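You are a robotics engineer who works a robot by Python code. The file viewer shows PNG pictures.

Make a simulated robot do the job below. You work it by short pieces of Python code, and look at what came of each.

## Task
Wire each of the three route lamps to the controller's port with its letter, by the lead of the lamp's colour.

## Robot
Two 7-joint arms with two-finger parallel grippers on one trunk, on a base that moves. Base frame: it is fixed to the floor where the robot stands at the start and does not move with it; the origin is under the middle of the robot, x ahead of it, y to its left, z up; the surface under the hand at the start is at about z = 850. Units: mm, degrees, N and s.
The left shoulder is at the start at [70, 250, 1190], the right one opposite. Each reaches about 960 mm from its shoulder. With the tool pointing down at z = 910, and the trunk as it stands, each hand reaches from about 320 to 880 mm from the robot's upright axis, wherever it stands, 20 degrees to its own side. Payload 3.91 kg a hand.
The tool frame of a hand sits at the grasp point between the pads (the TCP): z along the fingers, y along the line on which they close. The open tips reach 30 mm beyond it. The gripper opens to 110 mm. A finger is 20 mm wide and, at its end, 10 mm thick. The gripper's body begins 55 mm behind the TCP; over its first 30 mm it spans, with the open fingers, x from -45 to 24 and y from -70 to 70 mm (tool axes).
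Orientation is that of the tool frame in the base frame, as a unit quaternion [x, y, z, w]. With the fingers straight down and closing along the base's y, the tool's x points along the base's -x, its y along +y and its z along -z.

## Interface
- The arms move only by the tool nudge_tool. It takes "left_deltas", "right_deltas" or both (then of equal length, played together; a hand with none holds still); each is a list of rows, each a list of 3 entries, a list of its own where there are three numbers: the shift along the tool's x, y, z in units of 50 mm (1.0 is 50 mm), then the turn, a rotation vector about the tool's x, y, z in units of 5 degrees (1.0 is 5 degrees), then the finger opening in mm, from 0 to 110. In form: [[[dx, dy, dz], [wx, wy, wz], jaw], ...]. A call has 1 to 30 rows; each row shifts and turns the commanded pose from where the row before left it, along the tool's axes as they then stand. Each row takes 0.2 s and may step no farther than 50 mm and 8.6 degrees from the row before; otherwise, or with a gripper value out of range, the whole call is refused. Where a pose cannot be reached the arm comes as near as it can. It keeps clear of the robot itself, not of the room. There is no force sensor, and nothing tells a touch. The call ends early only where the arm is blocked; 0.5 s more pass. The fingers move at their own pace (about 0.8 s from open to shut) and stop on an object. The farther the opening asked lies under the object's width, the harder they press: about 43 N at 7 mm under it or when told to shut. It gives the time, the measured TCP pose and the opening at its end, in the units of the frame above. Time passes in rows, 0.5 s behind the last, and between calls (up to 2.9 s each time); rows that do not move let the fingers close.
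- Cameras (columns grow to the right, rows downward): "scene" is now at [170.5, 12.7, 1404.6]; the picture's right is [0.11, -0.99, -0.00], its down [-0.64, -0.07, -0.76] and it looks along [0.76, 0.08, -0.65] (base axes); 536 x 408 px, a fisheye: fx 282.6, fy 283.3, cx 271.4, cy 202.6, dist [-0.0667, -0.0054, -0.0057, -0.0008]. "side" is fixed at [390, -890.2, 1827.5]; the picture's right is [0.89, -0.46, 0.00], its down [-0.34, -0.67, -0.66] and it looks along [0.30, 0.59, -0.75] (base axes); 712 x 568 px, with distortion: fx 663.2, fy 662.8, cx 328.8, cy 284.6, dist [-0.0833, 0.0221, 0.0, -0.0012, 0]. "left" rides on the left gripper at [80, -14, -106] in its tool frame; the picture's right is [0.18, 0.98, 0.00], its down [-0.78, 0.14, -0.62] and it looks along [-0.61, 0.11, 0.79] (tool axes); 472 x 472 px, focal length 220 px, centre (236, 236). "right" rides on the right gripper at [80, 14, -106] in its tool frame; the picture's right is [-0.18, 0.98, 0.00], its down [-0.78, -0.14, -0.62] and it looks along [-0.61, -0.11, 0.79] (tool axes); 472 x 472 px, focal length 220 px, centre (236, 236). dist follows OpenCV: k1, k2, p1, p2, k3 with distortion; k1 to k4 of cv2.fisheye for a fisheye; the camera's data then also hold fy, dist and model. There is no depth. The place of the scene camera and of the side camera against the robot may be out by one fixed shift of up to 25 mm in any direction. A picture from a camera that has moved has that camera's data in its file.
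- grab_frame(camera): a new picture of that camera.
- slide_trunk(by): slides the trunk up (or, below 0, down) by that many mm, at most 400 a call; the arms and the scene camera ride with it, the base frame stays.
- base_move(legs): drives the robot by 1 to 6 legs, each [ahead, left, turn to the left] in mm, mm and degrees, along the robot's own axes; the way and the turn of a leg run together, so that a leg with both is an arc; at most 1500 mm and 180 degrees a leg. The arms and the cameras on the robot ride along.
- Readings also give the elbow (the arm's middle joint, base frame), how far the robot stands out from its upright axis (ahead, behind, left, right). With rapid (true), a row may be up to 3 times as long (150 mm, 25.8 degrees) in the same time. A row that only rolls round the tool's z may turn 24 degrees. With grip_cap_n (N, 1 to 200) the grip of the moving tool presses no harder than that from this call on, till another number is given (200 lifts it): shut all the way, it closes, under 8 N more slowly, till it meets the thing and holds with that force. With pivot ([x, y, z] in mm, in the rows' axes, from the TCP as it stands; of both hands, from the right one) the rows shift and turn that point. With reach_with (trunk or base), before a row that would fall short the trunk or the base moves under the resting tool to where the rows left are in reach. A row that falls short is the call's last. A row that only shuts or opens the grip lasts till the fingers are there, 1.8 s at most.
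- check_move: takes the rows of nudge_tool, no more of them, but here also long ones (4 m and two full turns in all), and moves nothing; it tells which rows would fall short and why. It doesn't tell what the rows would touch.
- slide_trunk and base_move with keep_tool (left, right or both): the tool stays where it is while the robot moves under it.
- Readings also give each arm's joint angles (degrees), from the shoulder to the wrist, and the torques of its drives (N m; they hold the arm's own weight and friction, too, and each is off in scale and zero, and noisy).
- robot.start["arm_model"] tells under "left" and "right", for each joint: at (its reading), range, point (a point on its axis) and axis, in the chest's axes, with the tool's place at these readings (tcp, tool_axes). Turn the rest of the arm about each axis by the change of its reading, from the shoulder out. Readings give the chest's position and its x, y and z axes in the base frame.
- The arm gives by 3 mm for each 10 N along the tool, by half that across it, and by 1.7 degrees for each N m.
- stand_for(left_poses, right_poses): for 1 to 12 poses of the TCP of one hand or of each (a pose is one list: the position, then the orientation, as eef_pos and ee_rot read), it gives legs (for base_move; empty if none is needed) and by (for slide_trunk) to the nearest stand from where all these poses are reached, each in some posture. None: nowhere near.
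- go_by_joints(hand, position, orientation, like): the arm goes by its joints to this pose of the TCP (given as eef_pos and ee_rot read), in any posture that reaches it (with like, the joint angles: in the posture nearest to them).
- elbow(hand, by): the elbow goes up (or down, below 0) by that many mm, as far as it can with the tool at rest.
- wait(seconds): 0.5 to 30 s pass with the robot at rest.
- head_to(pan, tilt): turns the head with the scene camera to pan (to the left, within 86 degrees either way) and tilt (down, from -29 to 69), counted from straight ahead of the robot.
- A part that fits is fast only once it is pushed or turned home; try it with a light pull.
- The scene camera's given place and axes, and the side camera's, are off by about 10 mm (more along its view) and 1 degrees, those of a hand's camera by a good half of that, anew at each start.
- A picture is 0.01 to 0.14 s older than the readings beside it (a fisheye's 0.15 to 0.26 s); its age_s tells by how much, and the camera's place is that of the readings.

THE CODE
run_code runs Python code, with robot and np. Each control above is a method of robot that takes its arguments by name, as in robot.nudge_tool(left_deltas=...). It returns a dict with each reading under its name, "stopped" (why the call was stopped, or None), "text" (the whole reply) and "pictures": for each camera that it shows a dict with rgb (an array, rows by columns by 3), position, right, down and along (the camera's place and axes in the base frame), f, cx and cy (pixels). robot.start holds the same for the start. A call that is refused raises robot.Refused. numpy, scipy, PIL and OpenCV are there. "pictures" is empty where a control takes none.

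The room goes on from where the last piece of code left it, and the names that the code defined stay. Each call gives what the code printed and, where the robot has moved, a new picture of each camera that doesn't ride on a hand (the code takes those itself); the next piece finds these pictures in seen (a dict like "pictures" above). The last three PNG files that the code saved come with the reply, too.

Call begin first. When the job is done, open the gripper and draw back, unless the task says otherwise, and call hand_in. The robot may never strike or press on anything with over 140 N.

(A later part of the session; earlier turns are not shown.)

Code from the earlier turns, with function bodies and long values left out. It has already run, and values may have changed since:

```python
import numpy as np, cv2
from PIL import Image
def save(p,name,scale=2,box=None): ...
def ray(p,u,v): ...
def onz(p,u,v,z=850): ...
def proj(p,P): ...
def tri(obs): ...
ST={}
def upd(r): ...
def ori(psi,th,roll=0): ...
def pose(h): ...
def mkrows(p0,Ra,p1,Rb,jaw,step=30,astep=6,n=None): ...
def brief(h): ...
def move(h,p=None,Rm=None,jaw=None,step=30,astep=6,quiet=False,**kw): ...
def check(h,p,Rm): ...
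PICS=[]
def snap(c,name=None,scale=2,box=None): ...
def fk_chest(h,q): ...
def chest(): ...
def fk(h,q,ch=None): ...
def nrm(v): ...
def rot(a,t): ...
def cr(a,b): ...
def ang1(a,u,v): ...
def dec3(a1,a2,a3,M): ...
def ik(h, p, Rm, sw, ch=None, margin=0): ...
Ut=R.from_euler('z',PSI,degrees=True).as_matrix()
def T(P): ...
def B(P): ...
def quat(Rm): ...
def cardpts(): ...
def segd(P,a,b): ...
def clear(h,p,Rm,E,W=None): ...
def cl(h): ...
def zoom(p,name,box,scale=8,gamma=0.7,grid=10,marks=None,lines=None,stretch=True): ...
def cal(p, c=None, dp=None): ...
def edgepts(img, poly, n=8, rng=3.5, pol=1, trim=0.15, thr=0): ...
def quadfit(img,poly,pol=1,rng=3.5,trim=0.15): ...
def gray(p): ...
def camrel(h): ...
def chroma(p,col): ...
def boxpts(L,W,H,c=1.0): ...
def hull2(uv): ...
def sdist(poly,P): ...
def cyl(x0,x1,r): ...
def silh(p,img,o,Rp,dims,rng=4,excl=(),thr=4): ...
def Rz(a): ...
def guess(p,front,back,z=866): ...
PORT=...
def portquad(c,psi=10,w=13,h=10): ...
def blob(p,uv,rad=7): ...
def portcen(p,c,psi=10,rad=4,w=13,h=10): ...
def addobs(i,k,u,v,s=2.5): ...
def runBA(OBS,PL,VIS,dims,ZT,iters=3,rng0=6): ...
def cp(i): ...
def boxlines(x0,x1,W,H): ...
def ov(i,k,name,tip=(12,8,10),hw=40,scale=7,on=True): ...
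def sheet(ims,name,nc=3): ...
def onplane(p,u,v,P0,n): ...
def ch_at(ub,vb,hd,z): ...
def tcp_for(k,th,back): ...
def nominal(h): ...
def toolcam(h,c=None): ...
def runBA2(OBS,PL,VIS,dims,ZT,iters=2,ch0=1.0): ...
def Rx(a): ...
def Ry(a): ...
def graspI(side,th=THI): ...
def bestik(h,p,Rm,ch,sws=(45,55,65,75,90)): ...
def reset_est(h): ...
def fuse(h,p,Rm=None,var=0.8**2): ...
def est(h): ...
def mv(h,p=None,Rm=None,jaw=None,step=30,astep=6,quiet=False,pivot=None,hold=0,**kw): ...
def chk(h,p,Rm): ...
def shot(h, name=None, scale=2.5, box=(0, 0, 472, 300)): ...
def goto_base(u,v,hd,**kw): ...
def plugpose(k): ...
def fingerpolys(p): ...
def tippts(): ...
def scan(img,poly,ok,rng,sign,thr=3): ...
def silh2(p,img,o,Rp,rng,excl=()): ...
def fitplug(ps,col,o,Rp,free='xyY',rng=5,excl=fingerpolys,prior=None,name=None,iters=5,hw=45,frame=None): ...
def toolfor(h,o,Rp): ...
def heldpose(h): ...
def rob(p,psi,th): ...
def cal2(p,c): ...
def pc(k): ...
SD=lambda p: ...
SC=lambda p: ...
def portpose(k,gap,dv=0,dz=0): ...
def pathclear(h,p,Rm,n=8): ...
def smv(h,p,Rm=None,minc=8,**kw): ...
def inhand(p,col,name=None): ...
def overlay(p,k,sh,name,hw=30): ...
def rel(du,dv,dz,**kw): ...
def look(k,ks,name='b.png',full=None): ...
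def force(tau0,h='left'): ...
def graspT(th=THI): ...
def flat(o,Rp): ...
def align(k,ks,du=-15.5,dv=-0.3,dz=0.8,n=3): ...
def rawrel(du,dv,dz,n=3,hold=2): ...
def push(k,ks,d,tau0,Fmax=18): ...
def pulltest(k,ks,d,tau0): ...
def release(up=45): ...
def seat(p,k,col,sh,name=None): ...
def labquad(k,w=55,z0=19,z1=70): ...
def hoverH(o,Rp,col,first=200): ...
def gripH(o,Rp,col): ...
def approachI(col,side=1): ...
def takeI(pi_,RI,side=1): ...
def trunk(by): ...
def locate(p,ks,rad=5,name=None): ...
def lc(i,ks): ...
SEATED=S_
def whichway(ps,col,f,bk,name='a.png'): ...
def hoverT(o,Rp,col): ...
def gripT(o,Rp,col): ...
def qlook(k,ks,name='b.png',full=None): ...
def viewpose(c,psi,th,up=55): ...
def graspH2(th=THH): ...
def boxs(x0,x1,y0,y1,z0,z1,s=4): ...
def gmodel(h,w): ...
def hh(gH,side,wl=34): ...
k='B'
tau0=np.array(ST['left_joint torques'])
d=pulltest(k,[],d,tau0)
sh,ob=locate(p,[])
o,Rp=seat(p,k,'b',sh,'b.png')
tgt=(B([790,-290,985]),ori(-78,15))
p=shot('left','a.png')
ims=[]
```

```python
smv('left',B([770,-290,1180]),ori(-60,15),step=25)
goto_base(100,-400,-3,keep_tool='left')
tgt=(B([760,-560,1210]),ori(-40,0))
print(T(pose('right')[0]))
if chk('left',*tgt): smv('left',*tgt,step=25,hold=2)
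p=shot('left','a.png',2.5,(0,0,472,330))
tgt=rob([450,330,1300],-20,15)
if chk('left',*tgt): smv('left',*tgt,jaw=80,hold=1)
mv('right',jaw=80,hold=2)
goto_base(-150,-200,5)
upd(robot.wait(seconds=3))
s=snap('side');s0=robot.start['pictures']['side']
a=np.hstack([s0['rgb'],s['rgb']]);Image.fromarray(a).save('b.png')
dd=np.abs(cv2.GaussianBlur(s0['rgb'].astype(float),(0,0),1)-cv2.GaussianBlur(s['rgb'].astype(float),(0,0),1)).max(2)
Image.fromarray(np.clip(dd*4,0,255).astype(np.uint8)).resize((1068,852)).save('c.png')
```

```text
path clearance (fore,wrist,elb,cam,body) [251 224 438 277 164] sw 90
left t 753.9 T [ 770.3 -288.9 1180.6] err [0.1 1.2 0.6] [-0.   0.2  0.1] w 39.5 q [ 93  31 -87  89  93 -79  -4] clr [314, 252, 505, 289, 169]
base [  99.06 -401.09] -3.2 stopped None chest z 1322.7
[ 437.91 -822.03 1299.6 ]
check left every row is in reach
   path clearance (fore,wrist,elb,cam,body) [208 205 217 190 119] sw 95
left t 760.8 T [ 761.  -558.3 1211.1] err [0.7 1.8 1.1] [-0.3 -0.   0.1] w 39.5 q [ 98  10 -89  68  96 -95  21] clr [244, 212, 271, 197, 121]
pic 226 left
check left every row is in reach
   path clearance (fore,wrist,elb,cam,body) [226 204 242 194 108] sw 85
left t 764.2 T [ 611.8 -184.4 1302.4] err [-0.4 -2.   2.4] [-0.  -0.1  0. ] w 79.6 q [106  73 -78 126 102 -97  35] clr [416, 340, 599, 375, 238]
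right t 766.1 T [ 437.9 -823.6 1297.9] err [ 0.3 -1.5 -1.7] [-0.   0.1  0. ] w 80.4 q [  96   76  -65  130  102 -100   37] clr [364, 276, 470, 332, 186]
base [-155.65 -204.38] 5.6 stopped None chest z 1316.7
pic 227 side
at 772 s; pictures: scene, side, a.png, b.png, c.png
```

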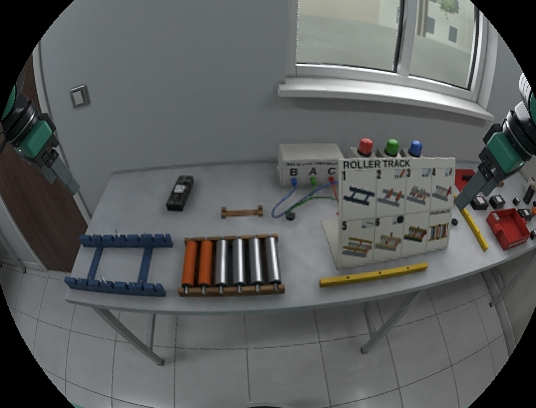

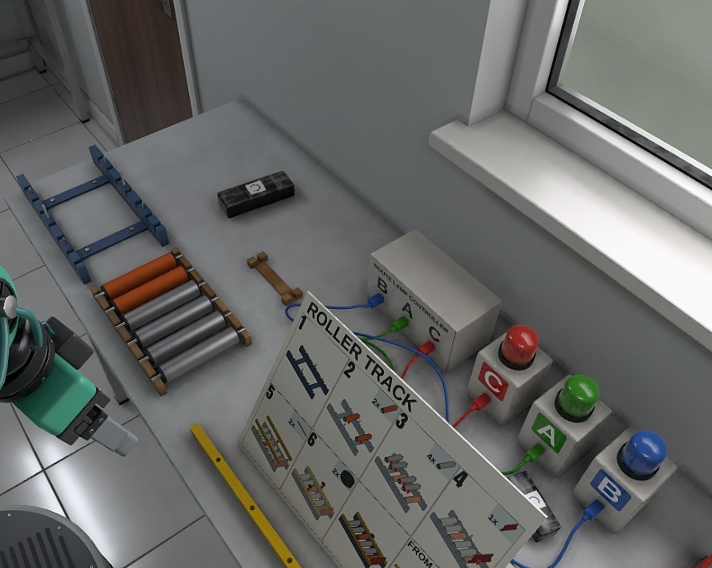

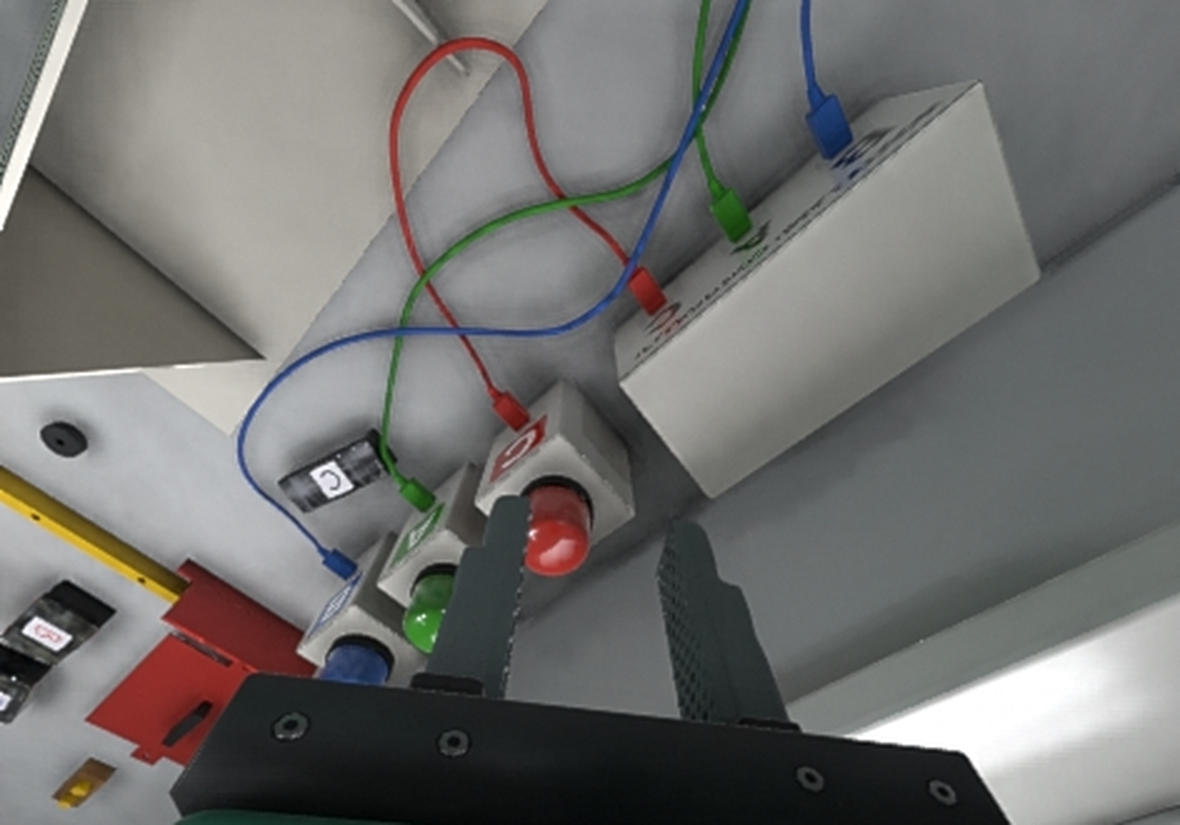

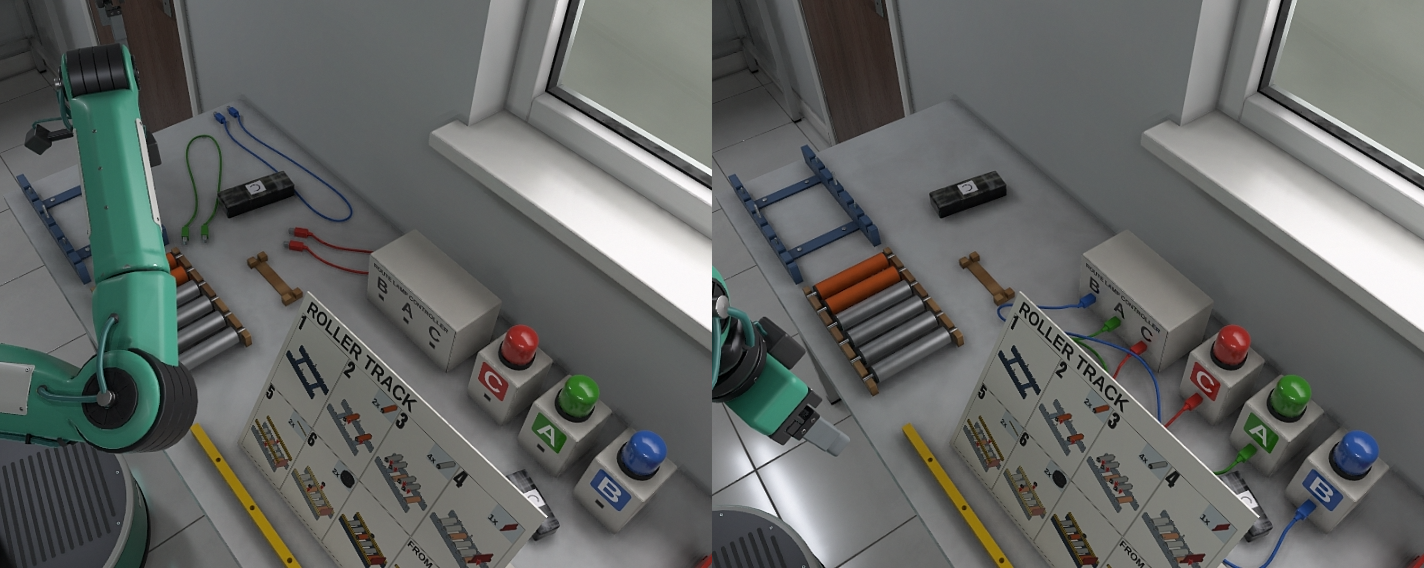

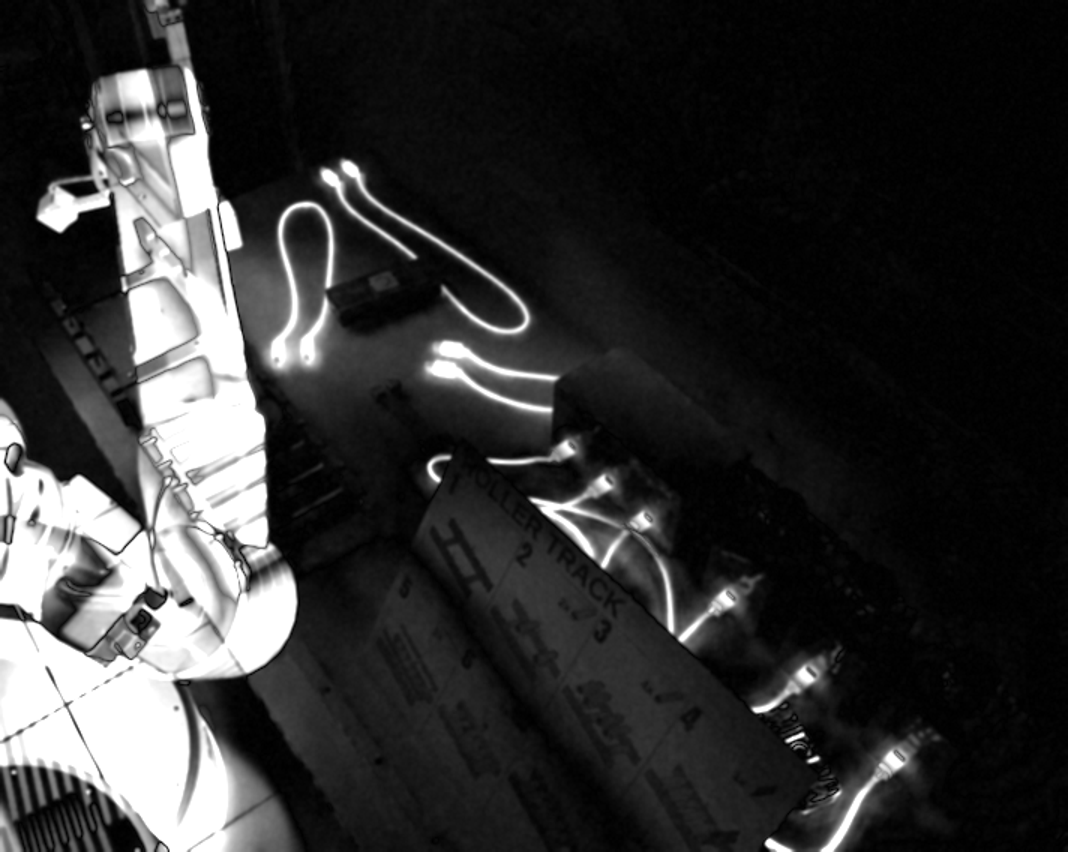

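```python
bx=(495,455,570,550)
i0=zoom(dict(s0,cam='side'),'a.png',bx,8);i1=zoom(s,'a.png',bx,8);sheet([i0,i1],'a.png',2)
g0=cv2.cvtColor(s0['rgb'],cv2.COLOR_RGB2GRAY).astype(np.float32);g1=cv2.cvtColor(s['rgb'],cv2.COLOR_RGB2GRAY).astype(np.float32)
def lab(g):
    m=g[485:510,527:545];w=np.clip(m-120,0,None);yy,xx=np.mgrid[485:510,527:545];return (w*xx).sum()/w.sum(),(w*yy).sum()/w.sum()
sd=SD(s)
for g in(g0,g1): print(lab(g),T(onz(sd,*lab(g),880)))
print('nut',T(onz(PICS[206] and SC(PICS[206]),258.5,287.5,862)), T(onz(SC(seen['scene']),291,215,862)))
for i,q in enumerate(PICS):
    if q['cam']=='side': print(i,np.round(lab(cv2.cvtColor(q['rgb'],cv2.COLOR_RGB2GRAY).astype(np.float32)),1),end='; ')
```

```text
(np.float64(534.5988517745303), np.float64(499.14425887265133)) [ 719.65 -811.53  880.  ]
(np.float64(535.1521462639109), np.float64(500.1497615262321)) [ 719.12 -813.1   880.  ]
nut [ 637.57 -353.18  862.  ] [ 637.8  -355.04  862.  ]
88 [534.5 499.2]; 156 [535.2 500.1]; 157 [535.2 500.1]; 163 [535.2 500.1]; 227 [535.2 500.1];
at 772 s; pictures: a.png
```

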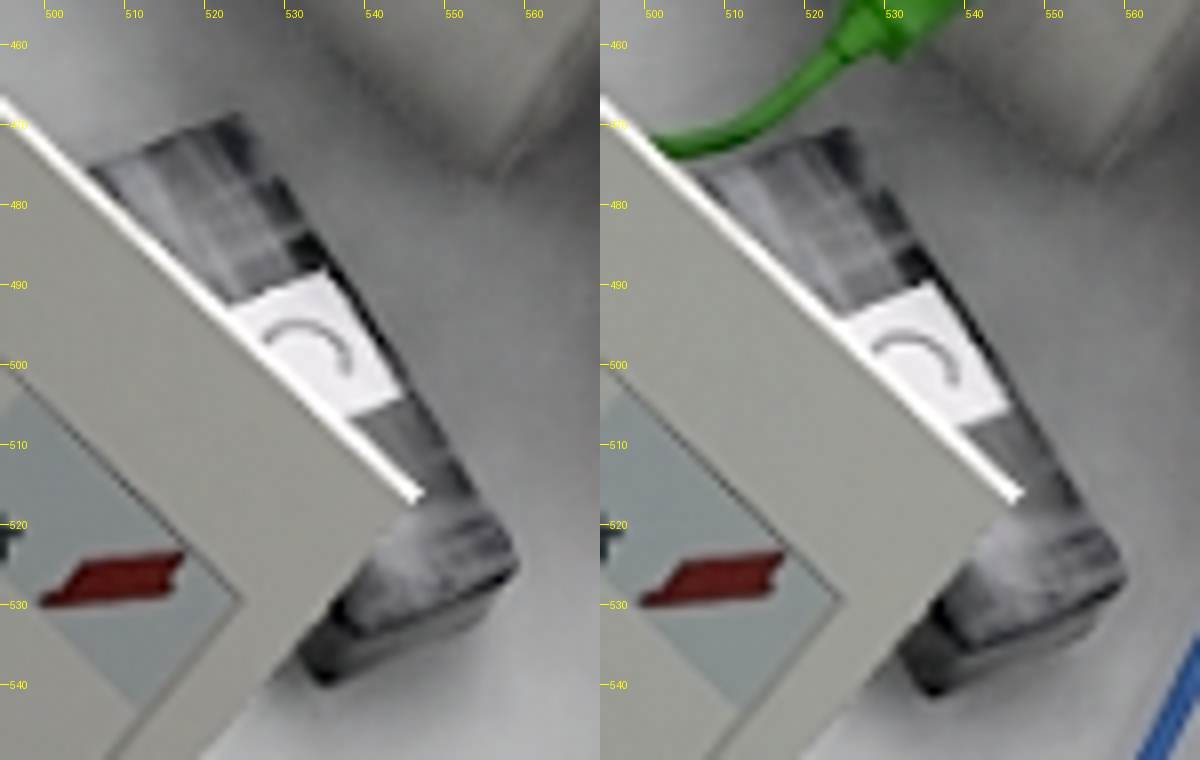

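Request:
hand_in()

```text
Handed in.
```

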